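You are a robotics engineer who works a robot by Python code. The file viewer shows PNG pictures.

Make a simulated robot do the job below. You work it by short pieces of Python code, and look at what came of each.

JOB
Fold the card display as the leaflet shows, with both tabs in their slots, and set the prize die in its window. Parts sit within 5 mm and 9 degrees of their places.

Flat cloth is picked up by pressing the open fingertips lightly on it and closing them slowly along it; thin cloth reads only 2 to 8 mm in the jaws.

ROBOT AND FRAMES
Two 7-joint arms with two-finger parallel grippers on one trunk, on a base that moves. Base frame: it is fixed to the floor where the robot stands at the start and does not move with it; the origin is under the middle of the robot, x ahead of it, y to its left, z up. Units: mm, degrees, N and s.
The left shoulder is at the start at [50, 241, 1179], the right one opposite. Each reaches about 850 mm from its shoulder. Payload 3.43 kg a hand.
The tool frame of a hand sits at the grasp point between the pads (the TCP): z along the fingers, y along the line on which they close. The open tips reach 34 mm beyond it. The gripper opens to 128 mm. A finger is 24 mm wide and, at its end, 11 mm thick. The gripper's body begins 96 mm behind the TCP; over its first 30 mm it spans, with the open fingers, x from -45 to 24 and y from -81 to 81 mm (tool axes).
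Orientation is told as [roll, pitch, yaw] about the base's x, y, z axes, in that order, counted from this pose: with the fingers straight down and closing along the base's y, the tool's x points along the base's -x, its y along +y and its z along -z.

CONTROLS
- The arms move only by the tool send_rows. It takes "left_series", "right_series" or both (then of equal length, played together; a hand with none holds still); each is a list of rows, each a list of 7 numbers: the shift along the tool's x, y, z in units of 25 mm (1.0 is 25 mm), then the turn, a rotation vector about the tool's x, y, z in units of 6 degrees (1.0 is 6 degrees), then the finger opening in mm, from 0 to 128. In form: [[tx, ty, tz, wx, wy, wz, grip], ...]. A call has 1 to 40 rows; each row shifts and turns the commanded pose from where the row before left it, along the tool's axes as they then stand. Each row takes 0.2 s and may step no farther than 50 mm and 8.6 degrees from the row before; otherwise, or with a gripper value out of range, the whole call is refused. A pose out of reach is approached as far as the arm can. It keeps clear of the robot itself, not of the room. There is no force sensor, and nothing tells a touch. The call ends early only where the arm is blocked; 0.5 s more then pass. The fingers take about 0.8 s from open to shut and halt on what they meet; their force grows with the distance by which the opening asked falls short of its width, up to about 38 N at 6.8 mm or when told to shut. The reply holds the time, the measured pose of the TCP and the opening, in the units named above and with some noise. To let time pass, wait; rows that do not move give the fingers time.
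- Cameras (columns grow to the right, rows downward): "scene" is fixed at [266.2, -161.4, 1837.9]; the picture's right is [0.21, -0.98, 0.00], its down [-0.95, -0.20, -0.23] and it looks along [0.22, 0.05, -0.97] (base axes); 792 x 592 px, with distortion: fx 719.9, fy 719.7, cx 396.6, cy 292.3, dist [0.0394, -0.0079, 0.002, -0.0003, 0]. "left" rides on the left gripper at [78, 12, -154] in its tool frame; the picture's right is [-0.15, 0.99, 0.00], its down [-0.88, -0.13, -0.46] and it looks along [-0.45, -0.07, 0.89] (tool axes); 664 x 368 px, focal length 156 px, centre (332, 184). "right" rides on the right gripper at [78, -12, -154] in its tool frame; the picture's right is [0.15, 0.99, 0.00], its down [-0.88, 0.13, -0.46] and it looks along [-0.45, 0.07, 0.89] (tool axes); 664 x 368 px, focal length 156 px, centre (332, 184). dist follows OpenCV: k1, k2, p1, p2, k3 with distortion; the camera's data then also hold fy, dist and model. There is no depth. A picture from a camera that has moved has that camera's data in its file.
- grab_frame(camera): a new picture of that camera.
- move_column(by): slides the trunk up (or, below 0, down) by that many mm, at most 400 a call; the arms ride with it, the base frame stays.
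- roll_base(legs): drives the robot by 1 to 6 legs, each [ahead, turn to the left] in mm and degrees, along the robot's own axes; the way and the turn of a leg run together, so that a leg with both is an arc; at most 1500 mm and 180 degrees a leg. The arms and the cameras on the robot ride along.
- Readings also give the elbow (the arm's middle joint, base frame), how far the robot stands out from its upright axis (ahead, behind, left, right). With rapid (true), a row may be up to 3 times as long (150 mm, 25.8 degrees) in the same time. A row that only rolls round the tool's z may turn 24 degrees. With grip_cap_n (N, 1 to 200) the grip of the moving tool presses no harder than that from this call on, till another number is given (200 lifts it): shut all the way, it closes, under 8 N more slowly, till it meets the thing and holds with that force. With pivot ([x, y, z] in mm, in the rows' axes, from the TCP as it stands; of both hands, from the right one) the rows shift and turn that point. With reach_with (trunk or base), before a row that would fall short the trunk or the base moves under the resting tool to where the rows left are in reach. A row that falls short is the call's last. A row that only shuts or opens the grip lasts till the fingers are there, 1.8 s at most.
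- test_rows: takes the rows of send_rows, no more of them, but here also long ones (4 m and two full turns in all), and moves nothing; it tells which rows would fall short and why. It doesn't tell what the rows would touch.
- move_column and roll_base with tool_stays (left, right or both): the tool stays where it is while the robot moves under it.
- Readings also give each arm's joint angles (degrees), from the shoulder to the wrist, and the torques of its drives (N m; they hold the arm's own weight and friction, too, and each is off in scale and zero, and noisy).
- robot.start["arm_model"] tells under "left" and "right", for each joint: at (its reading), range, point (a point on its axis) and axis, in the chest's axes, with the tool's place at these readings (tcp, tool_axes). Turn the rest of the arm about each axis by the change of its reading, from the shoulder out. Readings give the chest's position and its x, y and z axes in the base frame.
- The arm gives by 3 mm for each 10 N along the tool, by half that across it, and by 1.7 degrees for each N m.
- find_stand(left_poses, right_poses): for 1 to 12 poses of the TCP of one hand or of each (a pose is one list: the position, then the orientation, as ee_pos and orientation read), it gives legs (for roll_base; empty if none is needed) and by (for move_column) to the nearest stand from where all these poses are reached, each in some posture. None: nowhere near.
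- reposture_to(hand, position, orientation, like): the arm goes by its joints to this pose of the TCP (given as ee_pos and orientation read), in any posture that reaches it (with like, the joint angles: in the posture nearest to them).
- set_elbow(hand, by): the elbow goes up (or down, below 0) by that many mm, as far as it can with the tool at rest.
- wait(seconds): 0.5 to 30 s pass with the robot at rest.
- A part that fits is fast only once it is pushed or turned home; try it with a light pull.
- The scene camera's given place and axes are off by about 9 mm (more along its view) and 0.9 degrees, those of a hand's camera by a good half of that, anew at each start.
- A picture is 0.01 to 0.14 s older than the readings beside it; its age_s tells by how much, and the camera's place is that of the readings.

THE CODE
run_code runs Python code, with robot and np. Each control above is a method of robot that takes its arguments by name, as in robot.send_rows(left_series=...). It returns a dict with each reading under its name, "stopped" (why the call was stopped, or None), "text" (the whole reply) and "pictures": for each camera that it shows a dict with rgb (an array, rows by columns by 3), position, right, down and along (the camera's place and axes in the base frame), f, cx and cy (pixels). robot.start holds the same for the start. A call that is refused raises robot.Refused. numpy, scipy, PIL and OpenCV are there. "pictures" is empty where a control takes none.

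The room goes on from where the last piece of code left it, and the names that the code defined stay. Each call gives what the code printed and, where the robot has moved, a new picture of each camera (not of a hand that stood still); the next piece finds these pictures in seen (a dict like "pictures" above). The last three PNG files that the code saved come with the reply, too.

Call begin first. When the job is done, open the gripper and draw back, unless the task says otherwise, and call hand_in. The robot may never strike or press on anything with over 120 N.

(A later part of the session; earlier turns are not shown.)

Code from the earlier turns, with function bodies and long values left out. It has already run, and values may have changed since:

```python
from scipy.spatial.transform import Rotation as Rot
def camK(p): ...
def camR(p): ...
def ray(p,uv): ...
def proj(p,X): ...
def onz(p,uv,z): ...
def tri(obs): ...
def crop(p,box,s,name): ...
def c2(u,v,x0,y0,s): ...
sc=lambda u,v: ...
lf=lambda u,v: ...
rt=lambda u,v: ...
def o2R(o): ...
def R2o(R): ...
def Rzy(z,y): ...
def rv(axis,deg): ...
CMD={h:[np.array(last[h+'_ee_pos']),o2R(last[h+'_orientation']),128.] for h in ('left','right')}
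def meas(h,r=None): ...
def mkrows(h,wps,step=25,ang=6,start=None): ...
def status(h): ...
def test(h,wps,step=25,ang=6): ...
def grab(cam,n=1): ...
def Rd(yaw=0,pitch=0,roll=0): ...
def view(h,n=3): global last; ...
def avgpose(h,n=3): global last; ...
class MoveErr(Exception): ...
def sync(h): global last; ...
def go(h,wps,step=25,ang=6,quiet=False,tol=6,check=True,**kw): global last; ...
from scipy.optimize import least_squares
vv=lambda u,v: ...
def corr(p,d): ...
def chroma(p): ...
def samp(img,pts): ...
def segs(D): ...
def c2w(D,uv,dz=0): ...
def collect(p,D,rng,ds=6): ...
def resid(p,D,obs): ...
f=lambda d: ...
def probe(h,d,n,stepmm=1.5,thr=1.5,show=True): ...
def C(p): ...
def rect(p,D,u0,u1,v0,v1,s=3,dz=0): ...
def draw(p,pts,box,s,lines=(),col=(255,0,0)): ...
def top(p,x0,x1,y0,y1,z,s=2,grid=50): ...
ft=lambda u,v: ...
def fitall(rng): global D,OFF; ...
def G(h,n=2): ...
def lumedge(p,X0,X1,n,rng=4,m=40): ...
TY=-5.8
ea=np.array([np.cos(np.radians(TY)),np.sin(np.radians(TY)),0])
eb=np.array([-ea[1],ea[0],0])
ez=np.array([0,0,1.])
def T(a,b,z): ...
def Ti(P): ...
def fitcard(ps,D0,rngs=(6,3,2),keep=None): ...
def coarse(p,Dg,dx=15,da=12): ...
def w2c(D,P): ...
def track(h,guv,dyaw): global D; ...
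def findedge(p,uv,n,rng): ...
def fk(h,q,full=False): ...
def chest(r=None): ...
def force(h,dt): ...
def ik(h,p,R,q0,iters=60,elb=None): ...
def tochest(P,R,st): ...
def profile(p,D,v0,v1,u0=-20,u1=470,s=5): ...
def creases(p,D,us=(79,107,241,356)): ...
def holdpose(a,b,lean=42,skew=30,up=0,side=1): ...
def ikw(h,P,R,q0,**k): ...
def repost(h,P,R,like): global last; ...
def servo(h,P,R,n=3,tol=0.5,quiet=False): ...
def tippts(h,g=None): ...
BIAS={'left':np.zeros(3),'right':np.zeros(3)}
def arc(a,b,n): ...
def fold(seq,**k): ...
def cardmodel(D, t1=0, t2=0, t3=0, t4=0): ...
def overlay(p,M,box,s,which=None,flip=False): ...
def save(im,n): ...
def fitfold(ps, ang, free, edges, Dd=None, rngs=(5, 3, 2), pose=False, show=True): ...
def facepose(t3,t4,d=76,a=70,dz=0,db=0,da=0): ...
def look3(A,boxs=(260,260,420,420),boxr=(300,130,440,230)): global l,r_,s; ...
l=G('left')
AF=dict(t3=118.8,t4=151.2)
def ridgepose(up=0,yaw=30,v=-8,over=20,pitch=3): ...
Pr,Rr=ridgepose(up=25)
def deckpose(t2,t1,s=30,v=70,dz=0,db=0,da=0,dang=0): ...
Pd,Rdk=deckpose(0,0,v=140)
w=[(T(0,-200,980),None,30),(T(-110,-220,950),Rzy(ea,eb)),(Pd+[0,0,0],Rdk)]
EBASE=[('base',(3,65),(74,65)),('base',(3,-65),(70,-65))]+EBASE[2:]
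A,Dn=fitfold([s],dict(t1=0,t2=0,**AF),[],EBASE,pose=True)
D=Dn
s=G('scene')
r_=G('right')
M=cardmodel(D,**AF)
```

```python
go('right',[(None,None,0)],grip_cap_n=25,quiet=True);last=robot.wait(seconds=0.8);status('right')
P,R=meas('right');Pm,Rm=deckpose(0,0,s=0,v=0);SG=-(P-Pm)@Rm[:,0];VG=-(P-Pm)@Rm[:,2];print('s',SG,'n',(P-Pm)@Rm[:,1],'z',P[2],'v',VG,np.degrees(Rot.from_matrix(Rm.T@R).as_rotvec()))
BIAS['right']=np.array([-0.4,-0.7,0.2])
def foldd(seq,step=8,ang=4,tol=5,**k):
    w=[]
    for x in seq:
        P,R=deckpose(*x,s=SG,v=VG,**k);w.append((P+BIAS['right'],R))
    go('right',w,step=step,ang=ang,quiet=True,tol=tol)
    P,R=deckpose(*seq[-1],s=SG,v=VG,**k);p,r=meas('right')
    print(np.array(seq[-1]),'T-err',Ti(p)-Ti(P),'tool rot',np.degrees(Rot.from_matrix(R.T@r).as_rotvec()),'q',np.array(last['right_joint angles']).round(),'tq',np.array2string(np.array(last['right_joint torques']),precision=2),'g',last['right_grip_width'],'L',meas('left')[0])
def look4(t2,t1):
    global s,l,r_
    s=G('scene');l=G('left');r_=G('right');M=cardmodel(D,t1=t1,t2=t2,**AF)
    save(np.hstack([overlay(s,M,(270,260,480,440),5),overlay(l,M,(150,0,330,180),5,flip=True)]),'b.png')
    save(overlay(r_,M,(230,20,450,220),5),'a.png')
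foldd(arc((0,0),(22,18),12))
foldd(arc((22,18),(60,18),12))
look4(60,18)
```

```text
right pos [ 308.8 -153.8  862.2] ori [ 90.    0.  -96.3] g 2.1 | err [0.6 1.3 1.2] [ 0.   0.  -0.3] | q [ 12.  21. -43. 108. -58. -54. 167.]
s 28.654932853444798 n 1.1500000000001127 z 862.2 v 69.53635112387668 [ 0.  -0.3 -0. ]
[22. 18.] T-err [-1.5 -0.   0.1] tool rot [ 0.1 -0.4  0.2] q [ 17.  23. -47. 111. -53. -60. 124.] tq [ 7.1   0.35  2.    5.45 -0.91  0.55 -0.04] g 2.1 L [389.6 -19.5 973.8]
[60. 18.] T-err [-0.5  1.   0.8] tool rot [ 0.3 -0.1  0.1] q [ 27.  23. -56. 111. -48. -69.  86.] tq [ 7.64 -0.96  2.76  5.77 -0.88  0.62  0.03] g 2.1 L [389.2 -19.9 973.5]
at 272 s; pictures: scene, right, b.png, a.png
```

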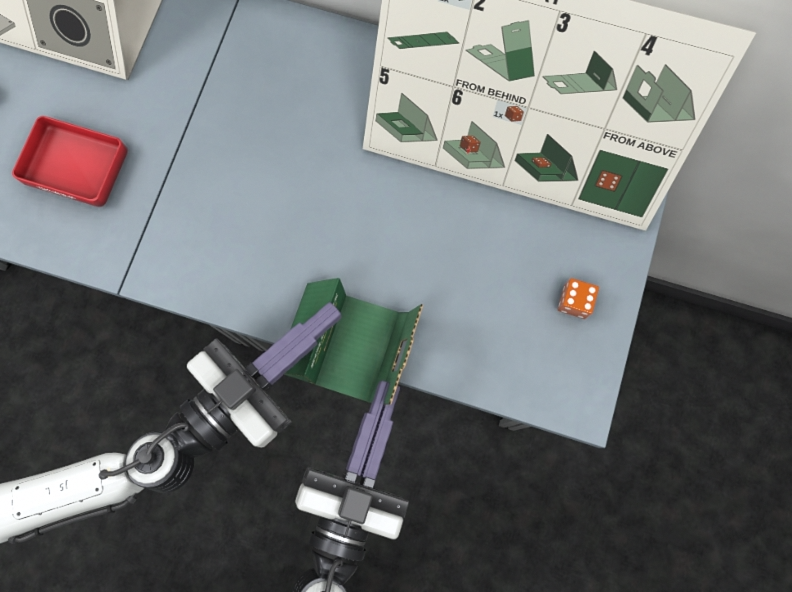

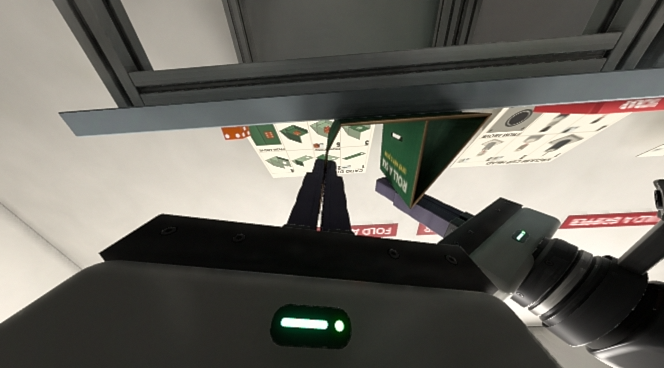

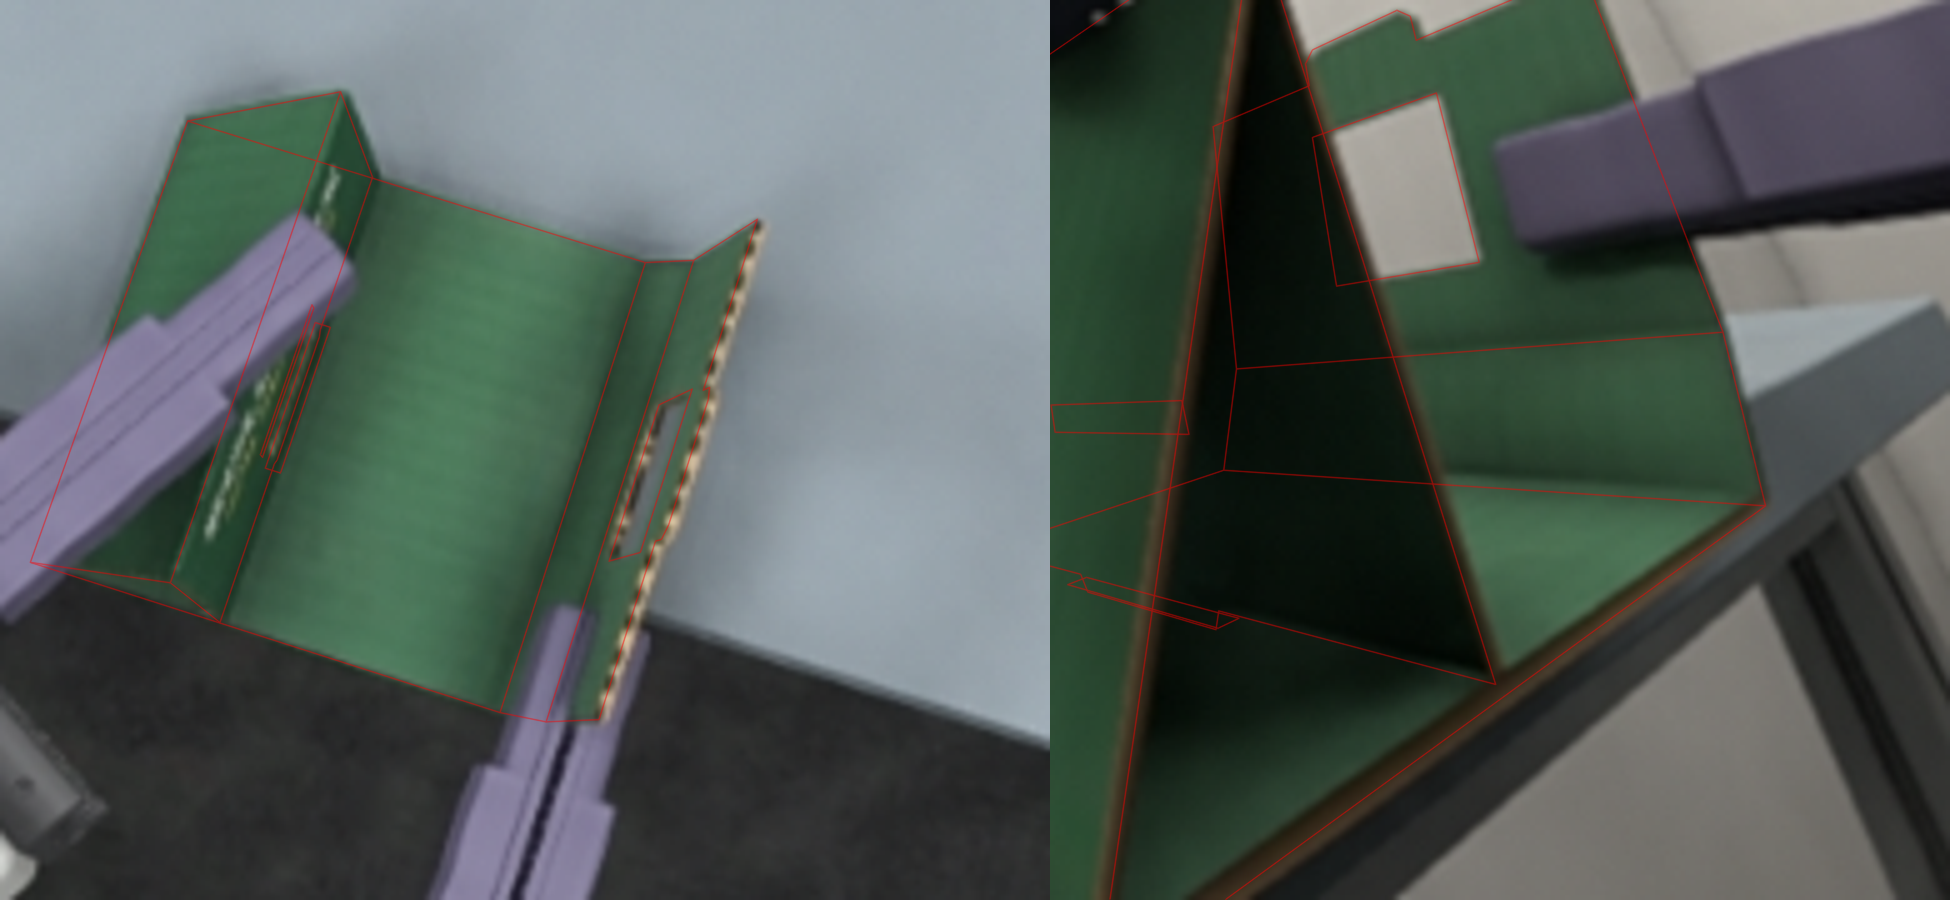

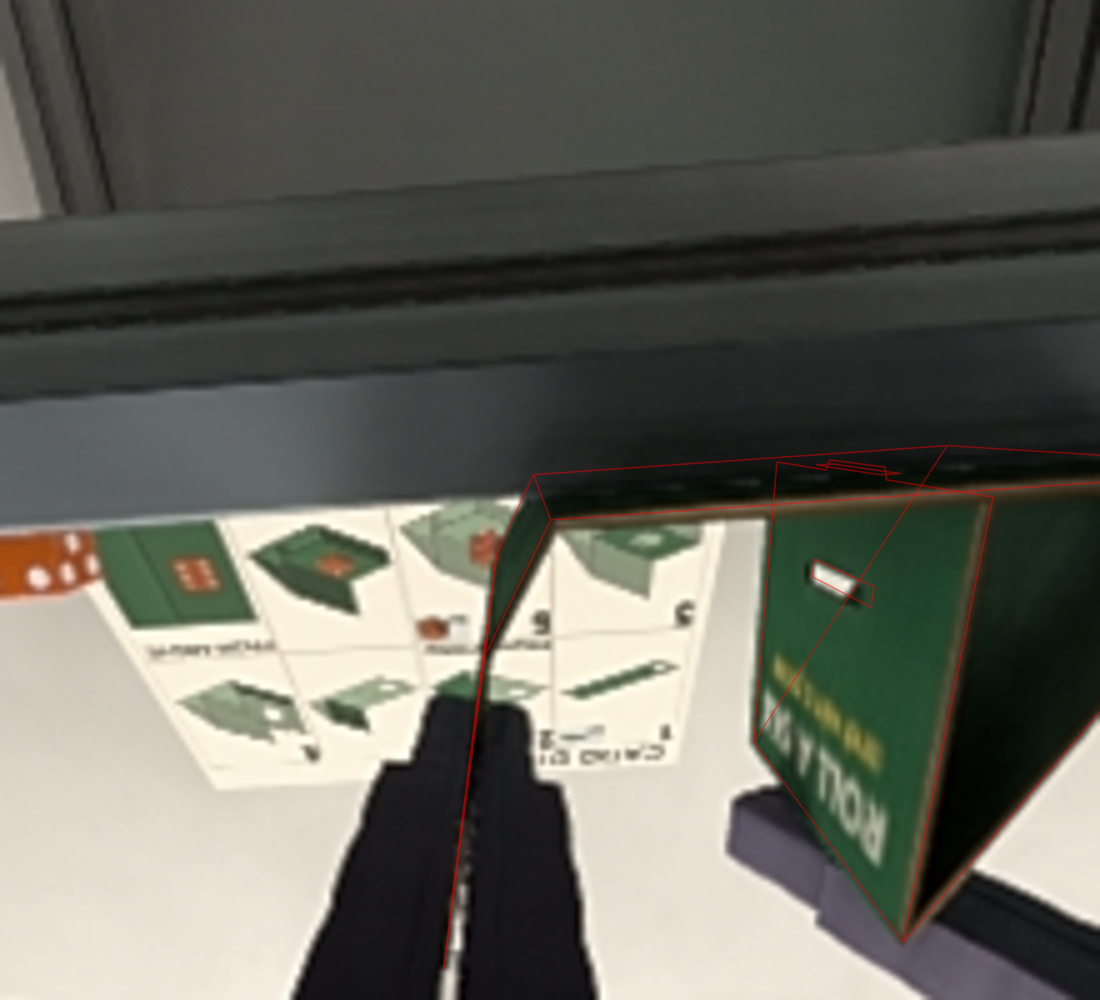

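```python
BIAS['right']=np.array([0,-0.8,0.7])
foldd(arc((60,18),(90,10),10))
foldd(arc((90,10),(98,10),3))
foldd(arc((98,10),(102,10),2))
foldd(arc((102,10),(105,10),2))
look4(105,10)
```

```text
[90. 10.] T-err [0.  0.  2.2] tool rot [ 0.4  0.  -0. ] q [ 32.  21. -62. 108. -47. -74.  66.] tq [ 8.87 -2.56  2.26  5.44 -0.95  0.93  0.  ] g 2.1 L [389.5 -19.8 973.5]
[98. 10.] T-err [ 0.1 -0.   2.1] tool rot [ 0.2  0.  -0. ] q [ 34.  20. -64. 107. -47. -75.  59.] tq [ 8.22 -2.37  2.16  4.95 -0.82  0.87  0.06] g 2.1 L [389.5 -19.7 973.5]
[102.  10.] T-err [0.5 0.2 1.1] tool rot [0.4 0.2 0.1] q [ 35.  20. -66. 107. -46. -76.  56.] tq [ 7.48 -2.68  2.02  5.09 -0.71  0.74  0.06] g 2.1 L [389.6 -19.9 973.5]
[105.  10.] T-err [ 0.1 -0.5  0.7] tool rot [ 0.2 -0.1 -0.2] q [ 36.  20. -67. 106. -46. -77.  54.] tq [ 8.15 -1.32  2.34  4.82 -0.59  0.82  0.03] g 2.1 L [389.2 -19.9 973.5]
at 277 s; pictures: scene, right, b.png, a.png
```

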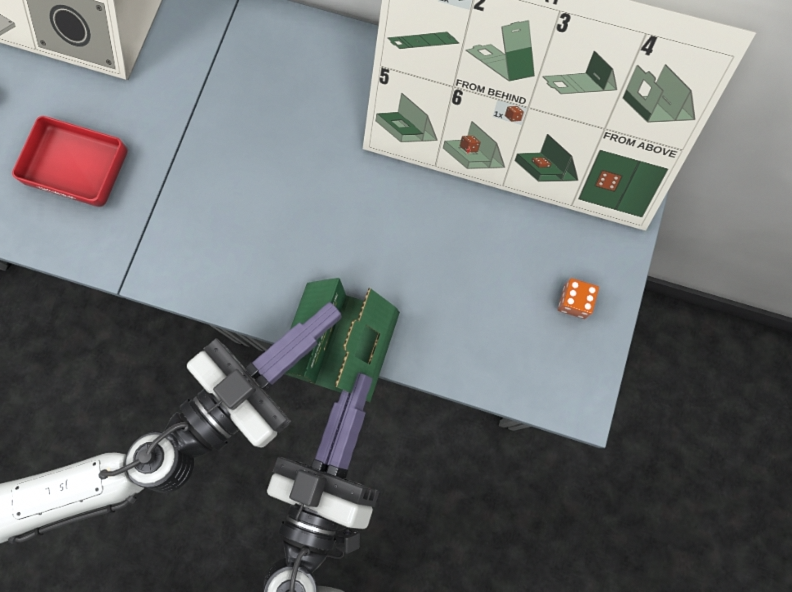

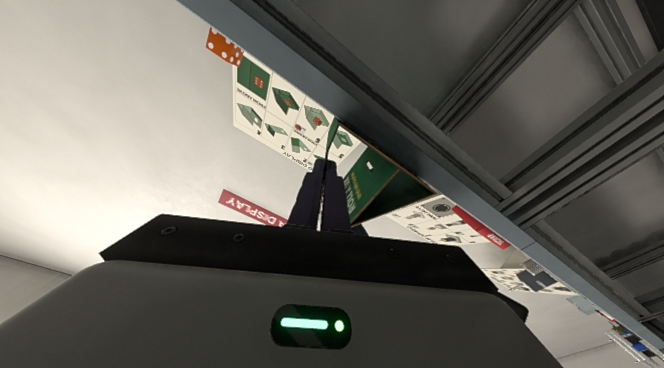

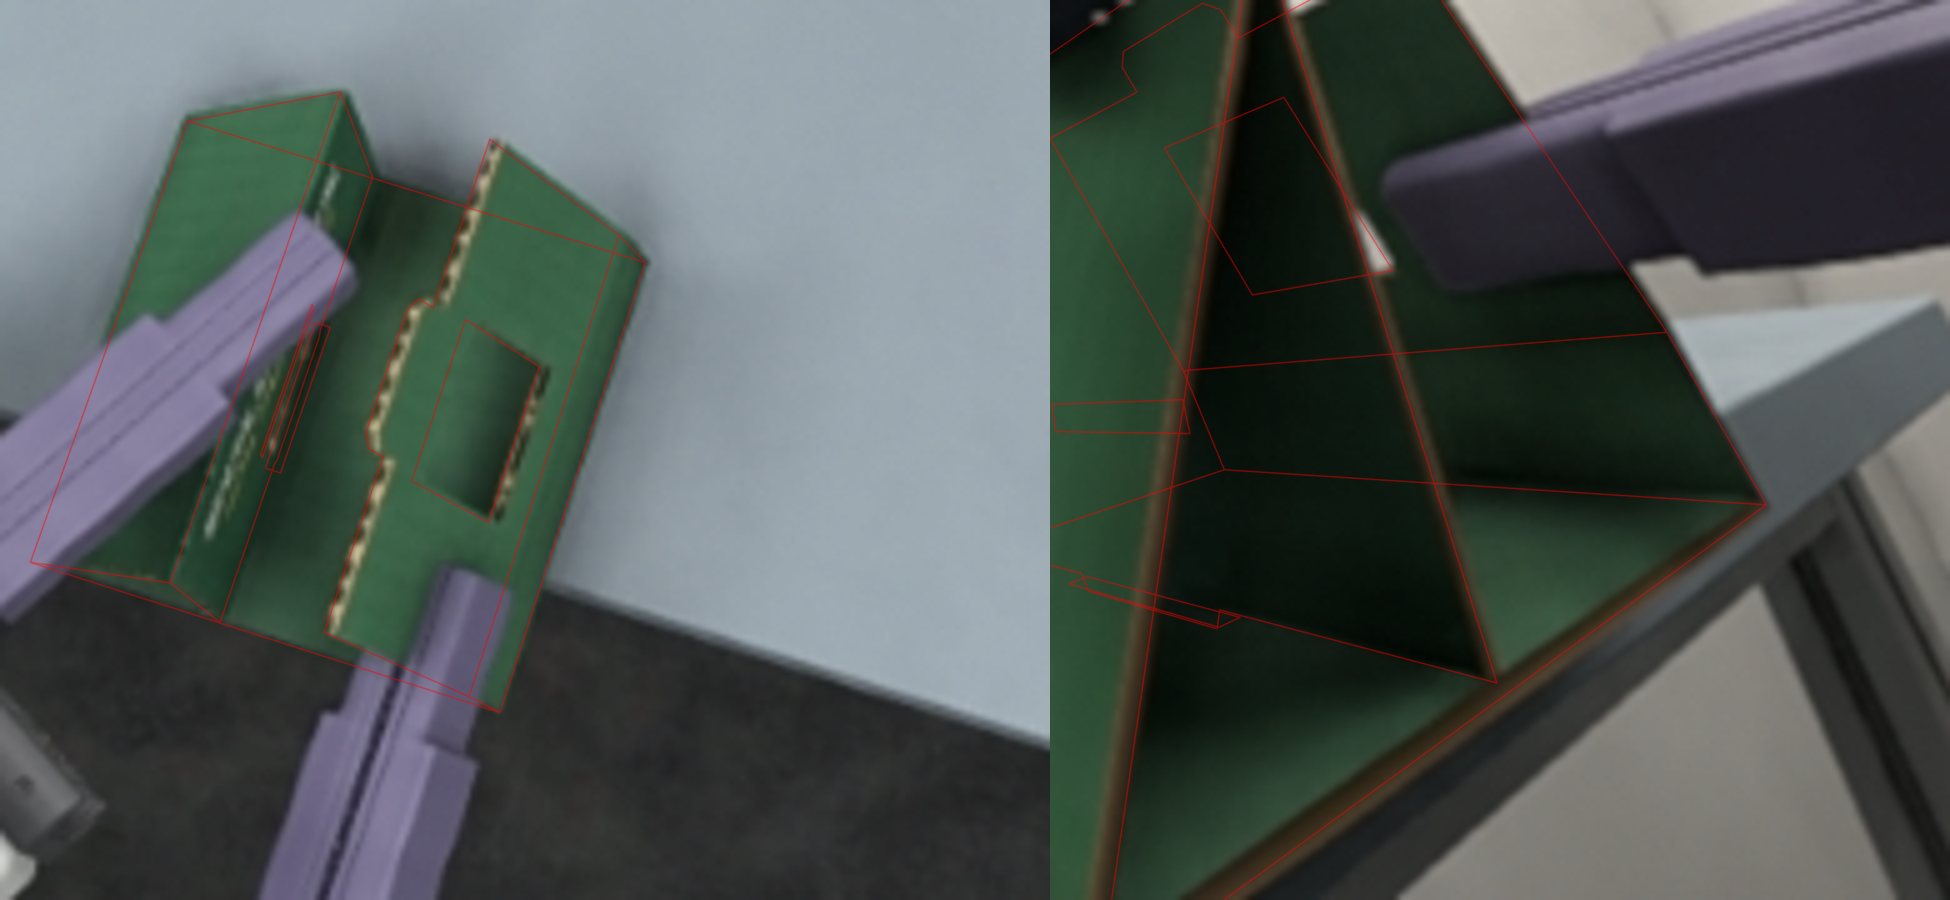

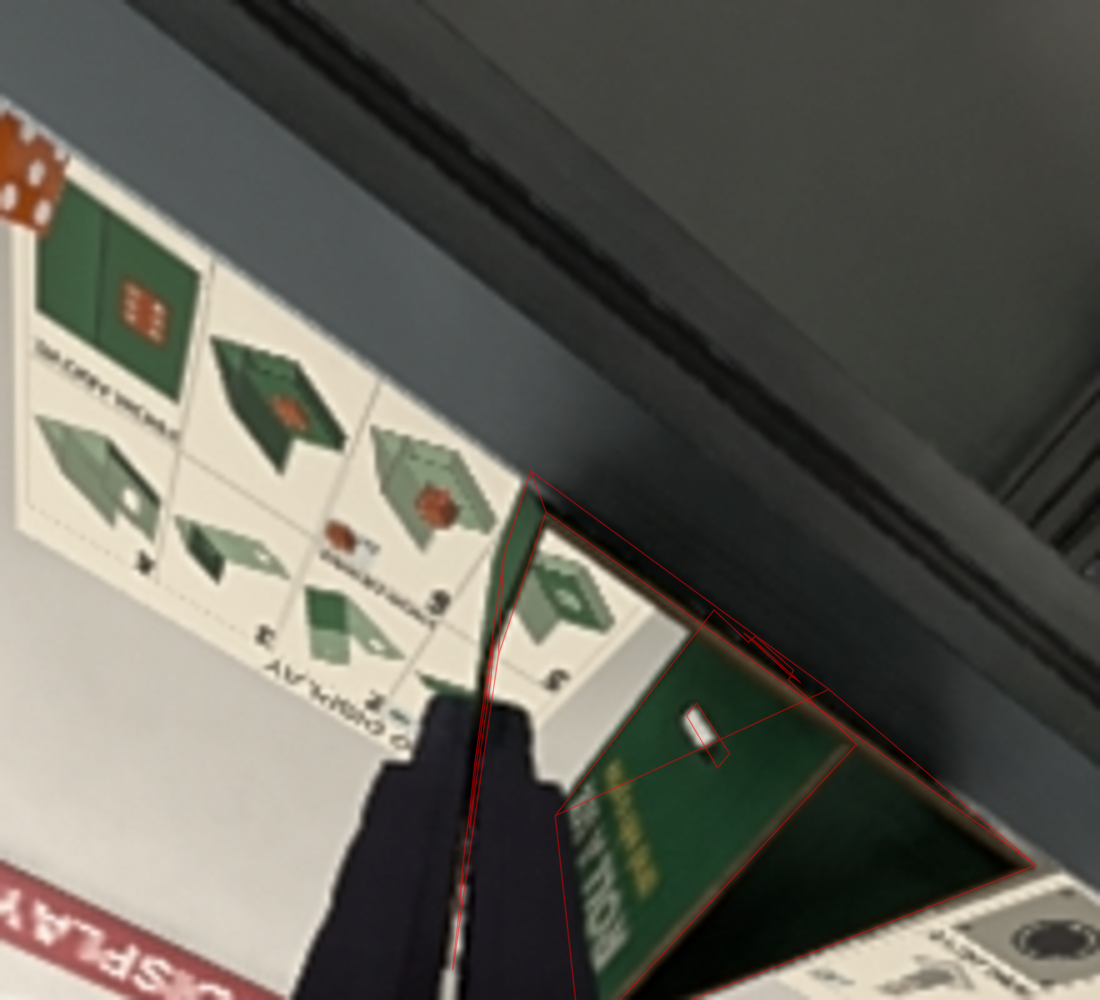

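```python
foldd([(107,10)])
foldd(arc((107,10),(82,36),8))
foldd(arc((82,36),(62,70),10))
foldd(arc((62,70),(62,100),10))
look4(62,100)
```

```text
[107  10] T-err [-0.2 -1.4  1. ] tool rot [0.2 0.1 0. ] q [ 36.  19. -67. 106. -46. -77.  52.] tq [ 8.   -2.45  2.3   4.65 -0.76  0.67  0.11] g 2.1 L [389.5 -19.8 973.5]
[82. 36.] T-err [1.2 2.7 1.7] tool rot [-0.4 -0.2  0.2] q [ 36.  22. -67. 108. -46. -76.  51.] tq [ 7.73  1.54  3.33  3.8  -0.85 -0.43 -0.27] g 2.1 L [389.3 -21.7 972.9]
[62. 70.] T-err [0.3 2.4 3.2] tool rot [-0.4 -0.5  0.6] q [ 38.  23. -70. 107. -44. -77.  41.] tq [ 7.04  2.55  2.98  2.84 -0.28 -0.84 -0.29] g 2.1 L [388.5 -22.7 973.3]
[ 62. 100.] T-err [-1.1  1.1  2.8] tool rot [ 0.  -0.6  0.2] q [ 43.  24. -78. 105. -43. -81.  16.] tq [ 8.12  2.12  3.14  3.31 -0.58 -0.74 -0.14] g 2.1 L [388.5 -22.6 973.3]
at 284 s; pictures: scene, right, left, b.png, a.png
```

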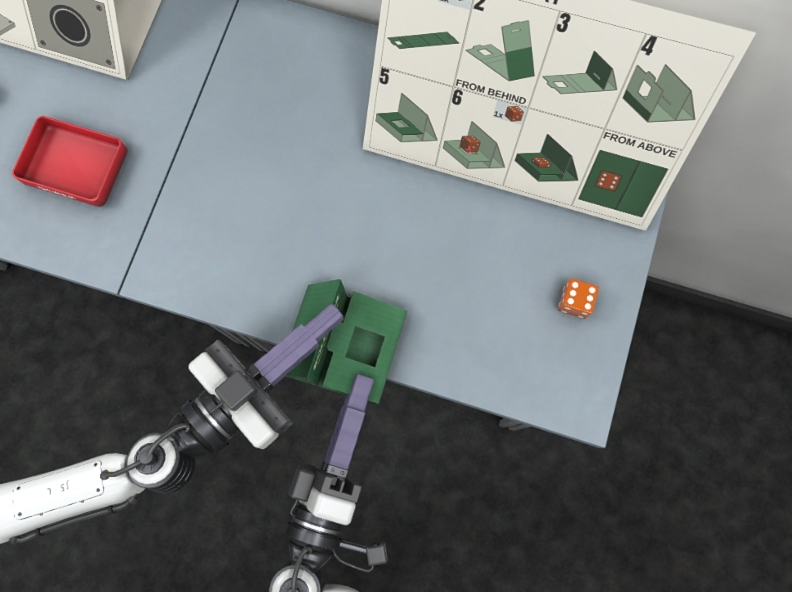

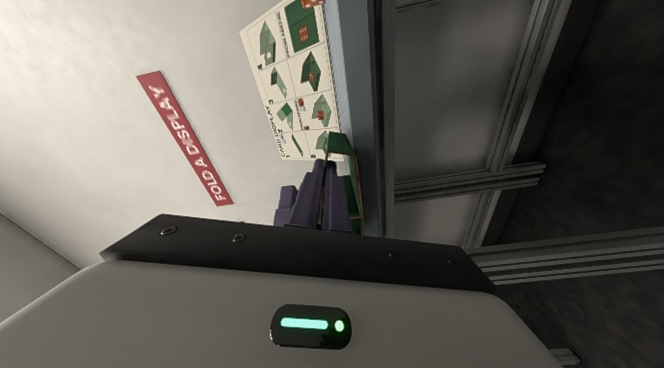

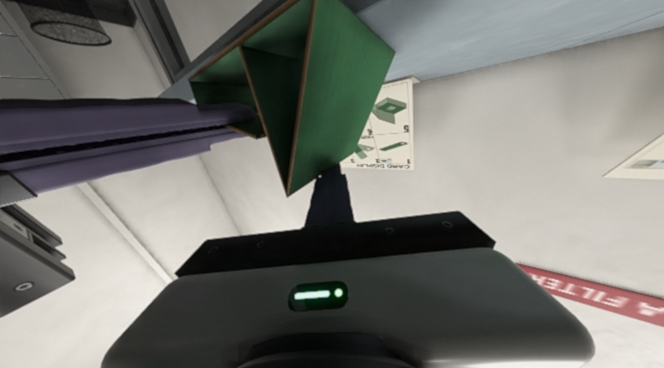

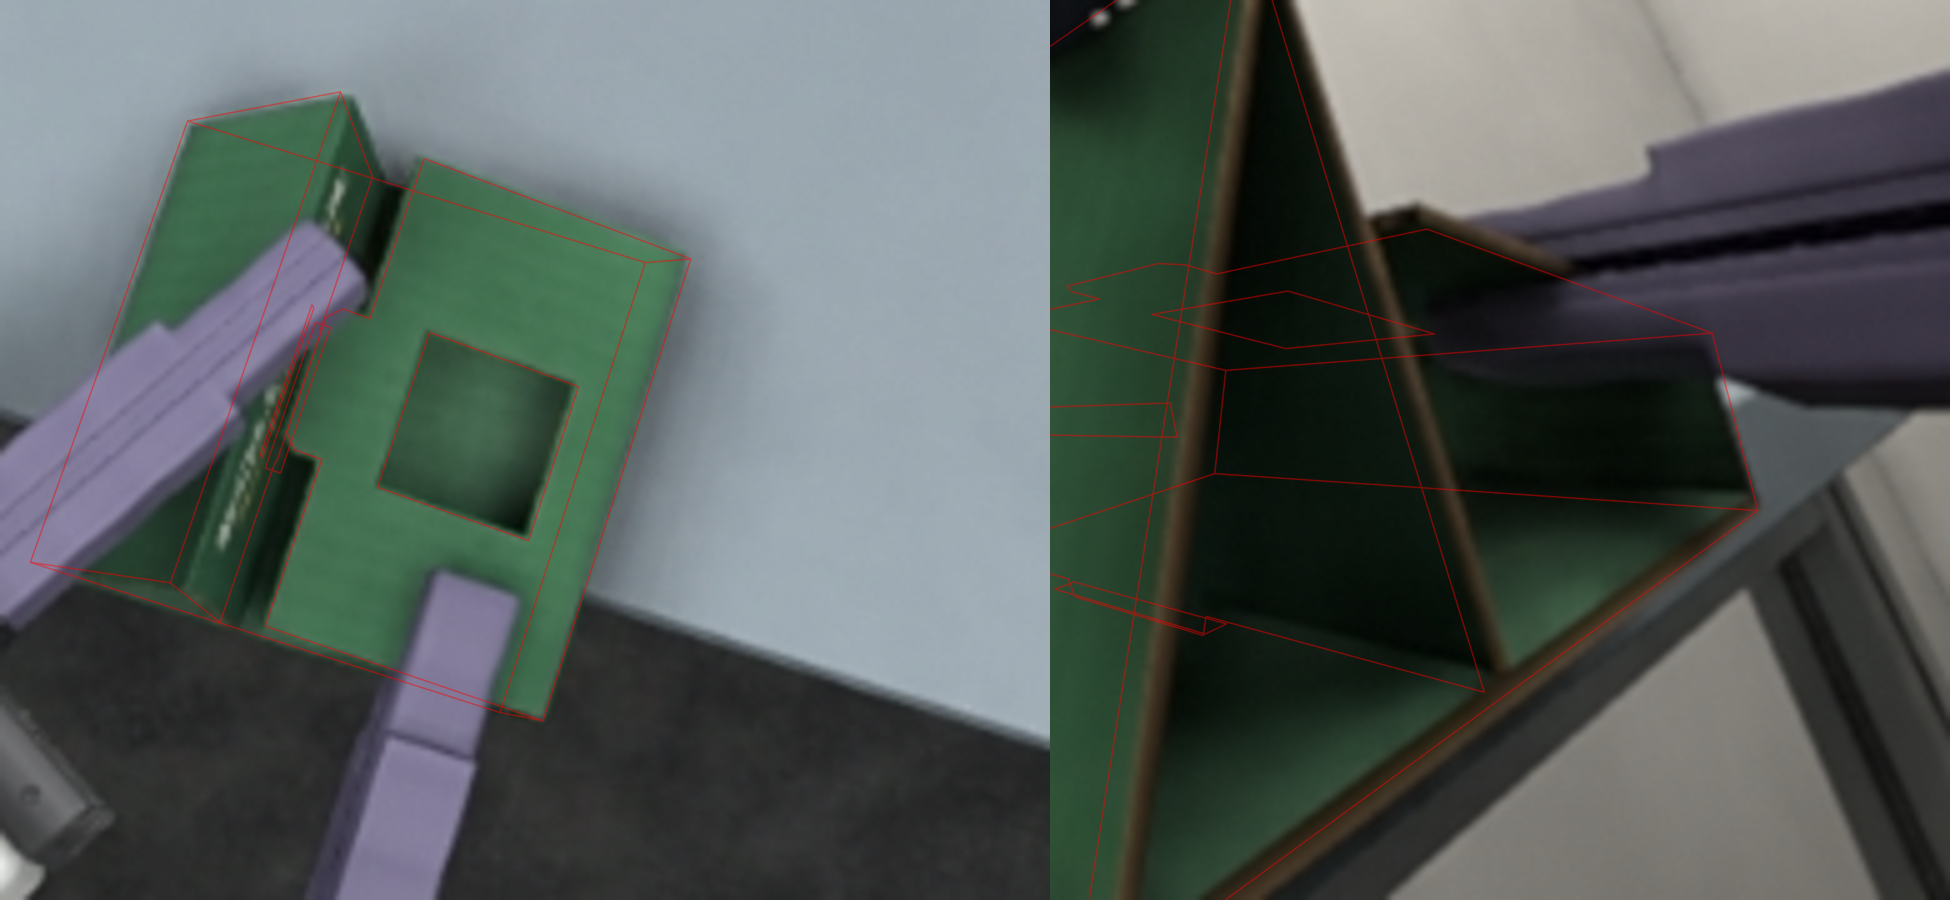

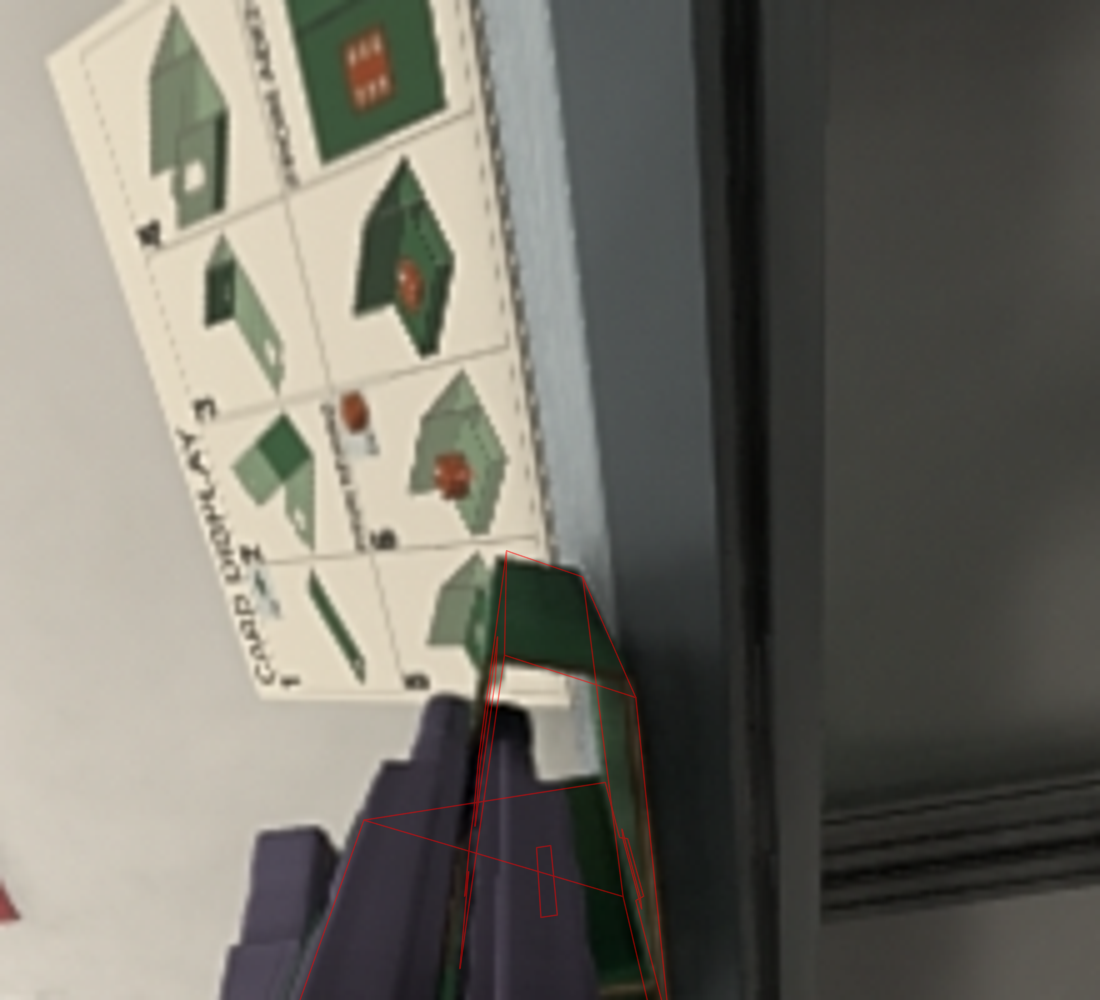

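```python
def findridge(p,uv,n,rng):
    if 'brn' not in p:
        a=p['rgb'].astype(float);p['brn']=a[...,0]-a[...,2]-0.5*np.clip(a[...,1]-a[...,0],0,None)
    t=np.arange(-rng-2,rng+2.01,0.25);pts=uv+t[:,None]*n;H,W=p['brn'].shape
    if pts.min()<1 or pts[:,0].max()>W-2 or pts[:,1].max()>H-2: return None
    c=samp(p['brn'],pts);k=np.argmax(c)
    if c[k]<14 or abs(t[k])>rng: return None
    w=np.clip(c-0.5*c[k],0,None)*(abs(t-t[k])<3);return uv+(w@t/w.sum())*n
def fit2(obs_spec,ang,free,Dd,rngs=(6,3,2),pose=True,prior=None):
    ang=dict(ang);Dd=dict(Dd)
    for rng in rngs:
        M=cardmodel(Dd,**ang);obs=[]
        for p,kind,edges in obs_spec:
            chroma(p);q=C(p)
            for k,a,b in edges:
                a,b=np.array(a,float),np.array(b,float)
                for f in np.linspace(0,1,max(3,int(np.linalg.norm(b-a)/6))):
                    x=a+(b-a)*f;X=np.array([M[k](*x),M[k](*(x+(b-a)/np.linalg.norm(b-a)))])
                    if ((X-q['position'])@q['along']).min()<30: continue
                    U=proj(q,X);t=U[1]-U[0];t/=np.linalg.norm(t);n=np.array([-t[1],t[0]])
                    if kind=='r': e=findridge(q,U[0],n,rng)
                    else:
                        e=findedge(q,U[0],n,rng)
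                        if e is None: e=findedge(q,U[0],-n,rng)
                    if e is not None: obs.append((q,k,x,e,n))
        keys=list(free)+(['x','y','yaw'] if pose else [])
        def unp(x):
            A=dict(ang);E=dict(Dd)
            for k,v in zip(keys,x): (A if k in free else E)[k]=v
            return A,E
        def f(x):
            A,E=unp(x);M=cardmodel(E,**A);r=np.array([(proj(q,M[k](*xx))[0]-e)@n for q,k,xx,e,n in obs])/.4
            return np.r_[r,prior(A,E)] if prior else r
        so=least_squares(f,[ang[k] if k in free else Dd[k] for k in keys],loss='soft_l1');ang,Dd=unp(so.x)
    t=Ti(cardmodel(Dd,**ang)['base'](80,0))
    print({k:round(float(v),1) for k,v in ang.items()},'slot: a %.1f b %.1f ang %.2f'%(t[0],t[1],Dd['yaw']-TY),len(obs),'rms %.2f'%(0.4*np.sqrt(np.mean(so.fun**2))))
    return ang,Dd
o=-1.25
ES_T=[('back',(0,-60,o),(0,0,o)),('back',(5,-65,o),(108,-65,o)),('face',(5,-65,o),(60,-65,o))]
ES_D=[('deck',(3,-65,o),(75,-65,o)),('deck',(50,65,o),(75,65,o)),('wall',(28,-60,o),(28,55,o)),('deck',(3,65,o),(12,65,o))]
EL=[('back',(8,65,0),(105,65,0)),('face',(12,65,0),(92,65,0)),('base',(5,65,0),(128,65,0))]
print(Ti(cardmodel(D,**AF)['base'](80,0)),D['yaw']-TY)
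A0=dict(t1=97,t2=65,**AF)
A,Ds=fit2([(s,'e',ES_T+ES_D)],A0,['t1','t2'],D)
A_,Dl=fit2([(l,'r',EL)],A,[],Ds)
save(np.hstack([overlay(s,cardmodel(Ds,**A),(270,260,430,420),6),overlay(l,cardmodel(Ds,**A),(170,0,330,160),6,flip=True)]),'b.png')
```

```text
[ 27.5 -22.5 861. ] 89.77837639781274
{'t1': 86.7, 't2': 73.4, 't3': 118.8, 't4': 151.2} slot: a 26.7 b -25.7 ang 90.40 72 rms 0.27
{'t1': 86.7, 't2': 73.4, 't3': 118.8, 't4': 151.2} slot: a 27.4 b -25.6 ang 90.59 46 rms 0.63
at 284 s; pictures: b.png
```

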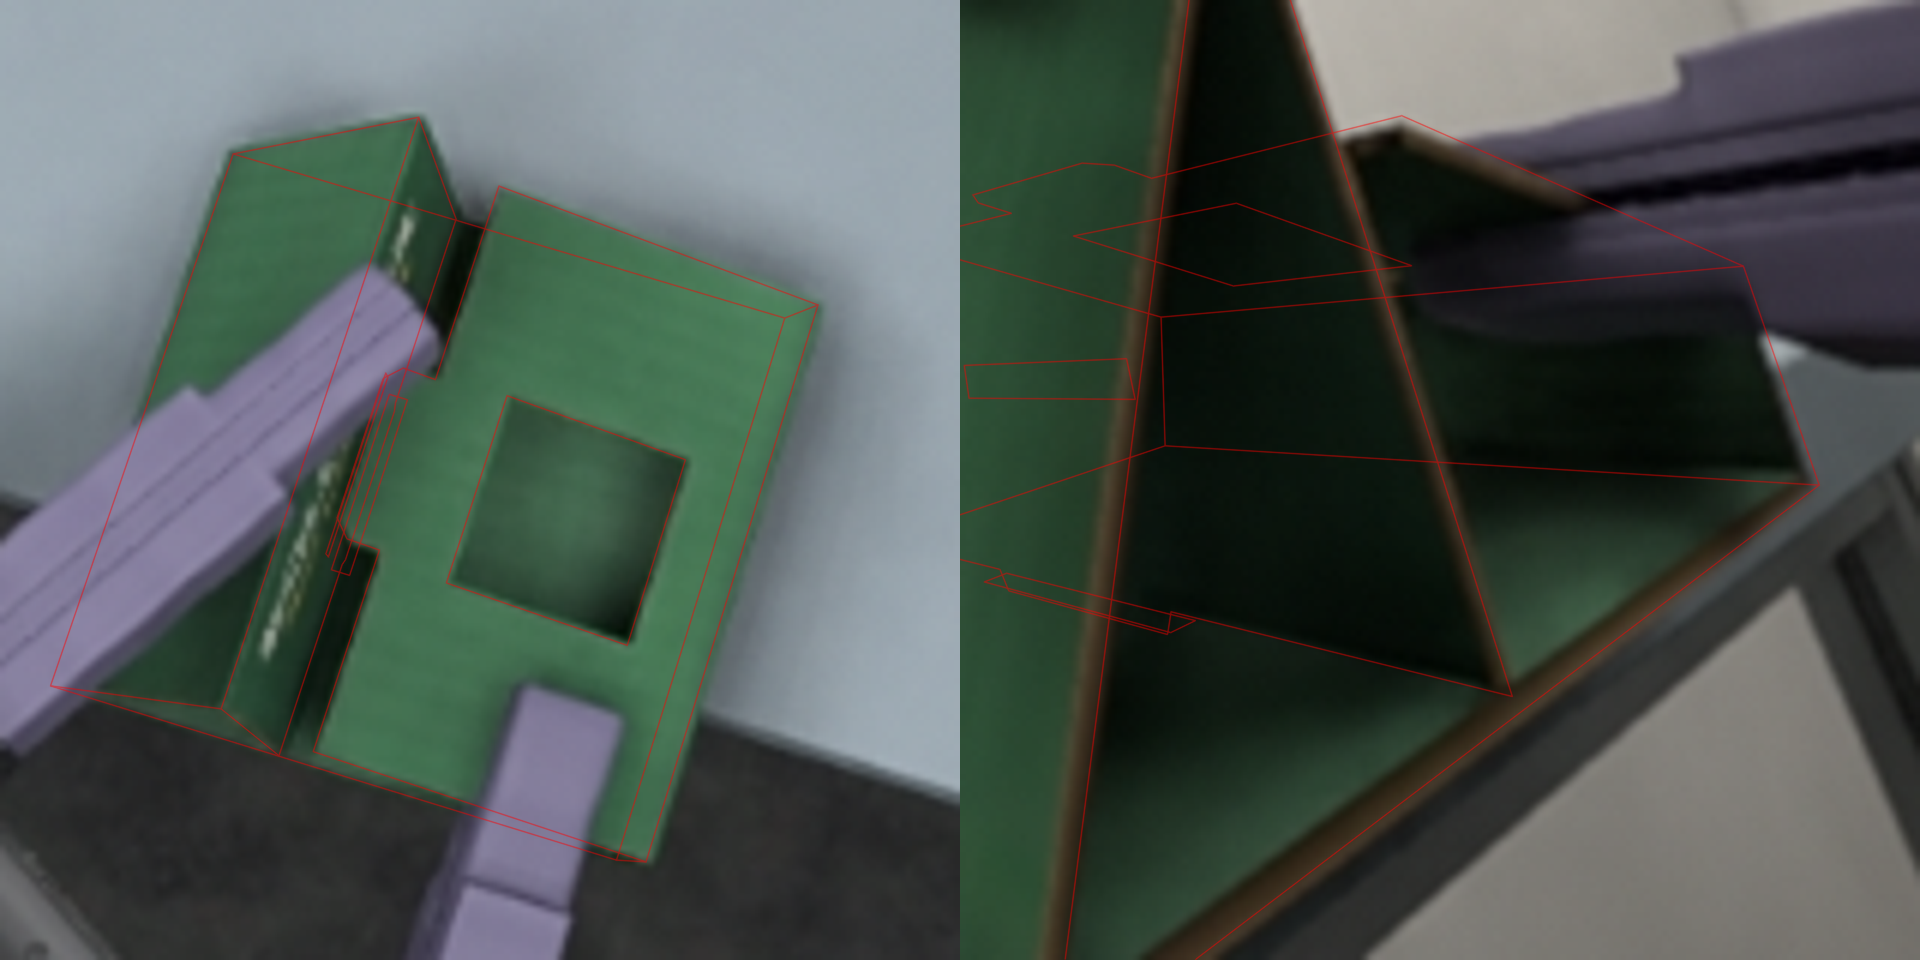

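```python
D=Ds
def handangles(D,zb=1.1):
    P,R=meas('right');M=cardmodel(D);eu=M['base'](1,0)-M['base'](0,0);c2_=M['base'](0,0)
    d=-R[:,0];absang=np.degrees(np.arctan2(d@ez,-d@eu))%360
    P=P-zb*ez+R[:,2]*VG;c1=P-d*SG;u=(c1-c2_)@eu;z=(c1-c2_)@ez;tip=c1+d*89.5
    t2=np.degrees(np.arctan2(z,-u));ev=M['base'](0,1)-M['base'](0,0)
    print('hand says: t2 %.1f t1 %.1f wall len %.1f | tip u %.1f z %.1f v %.1f'%(t2,absang-t2,np.hypot(u,z),(tip-c2_)@eu,(tip-c2_)@ez,(tip-c2_)@ev));return t2,absang-t2
handangles(D)
go('left',[(CMD['left'][0]-[0,0,3.5],None)],step=1.5,tol=12,check=False);print(last['left_joint torques'])
BIAS['right']=np.array([0.3,-1.5,0.7])
foldd([(69,93),(67,97),(65.5,101),(64.5,105)])
def look5(t2,t1):
    global s,l,r_,D
    s=G('scene',3);l=G('left');r_=G('right')
    A,D=fit2([(s,'e',ES_T+ES_D)],dict(t1=t1,t2=t2,**AF),['t1','t2'],D,rngs=(3,2),prior=lambda A,E:[(A['t1']+A['t2']-t1-t2)/0.05])
    fit2([(l,'r',EL)],A,[],D,rngs=(3,2))
    handangles(D)
    M=cardmodel(D,**A)
    save(np.hstack([overlay(s,M,(290,275,410,410),7),overlay(l,M,(180,10,310,145),7,flip=True)]),'b.png')
    g=lambda im:(255*(im/255.)**0.6).astype(np.uint8)
    save(np.hstack([g(draw(s,[],(300,300,370,390),10)),g(draw(l,[],(210,50,310,140),10)[::-1,::-1])]),'a.png')
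look5(64.5,105)
```

```text
hand says: t2 73.0 t1 88.8 wall len 27.7 | tip u 76.9 z 54.5 v 1.0
left pos [388.4 -22.7 973.1] ori [  6.9 -87.7 -43. ] g 0.1 | err [ 0.  -4.2  6.4] [-0.2 -0.7 -0.3] | q [ 61.  28. -74.  94. -14. -26.  79.]
[7.87, 1.6, 1.55, -0.83, 0.53, -0.77, 0.23]
[ 64.5 105. ] T-err [-0.1  1.6  1.7] tool rot [-0.1 -0.5  0.2] q [ 44.  24. -79. 105. -42. -81.  10.] tq [ 8.59  2.58  3.56  3.35 -0.94 -0.88 -0.21] g 2.1 L [388.4 -22.9 973.1]
{'t1': 98.9, 't2': 70.6, 't3': 118.8, 't4': 151.2} slot: a 26.8 b -26.1 ang 90.76 72 rms 0.24
{'t1': 98.9, 't2': 70.6, 't3': 118.8, 't4': 151.2} slot: a 24.9 b -24.0 ang 90.94 45 rms 0.49
hand says: t2 70.0 t1 99.3 wall len 27.4 | tip u 78.6 z 42.3 v 0.8
at 286 s; pictures: scene, right, b.png, a.png
```

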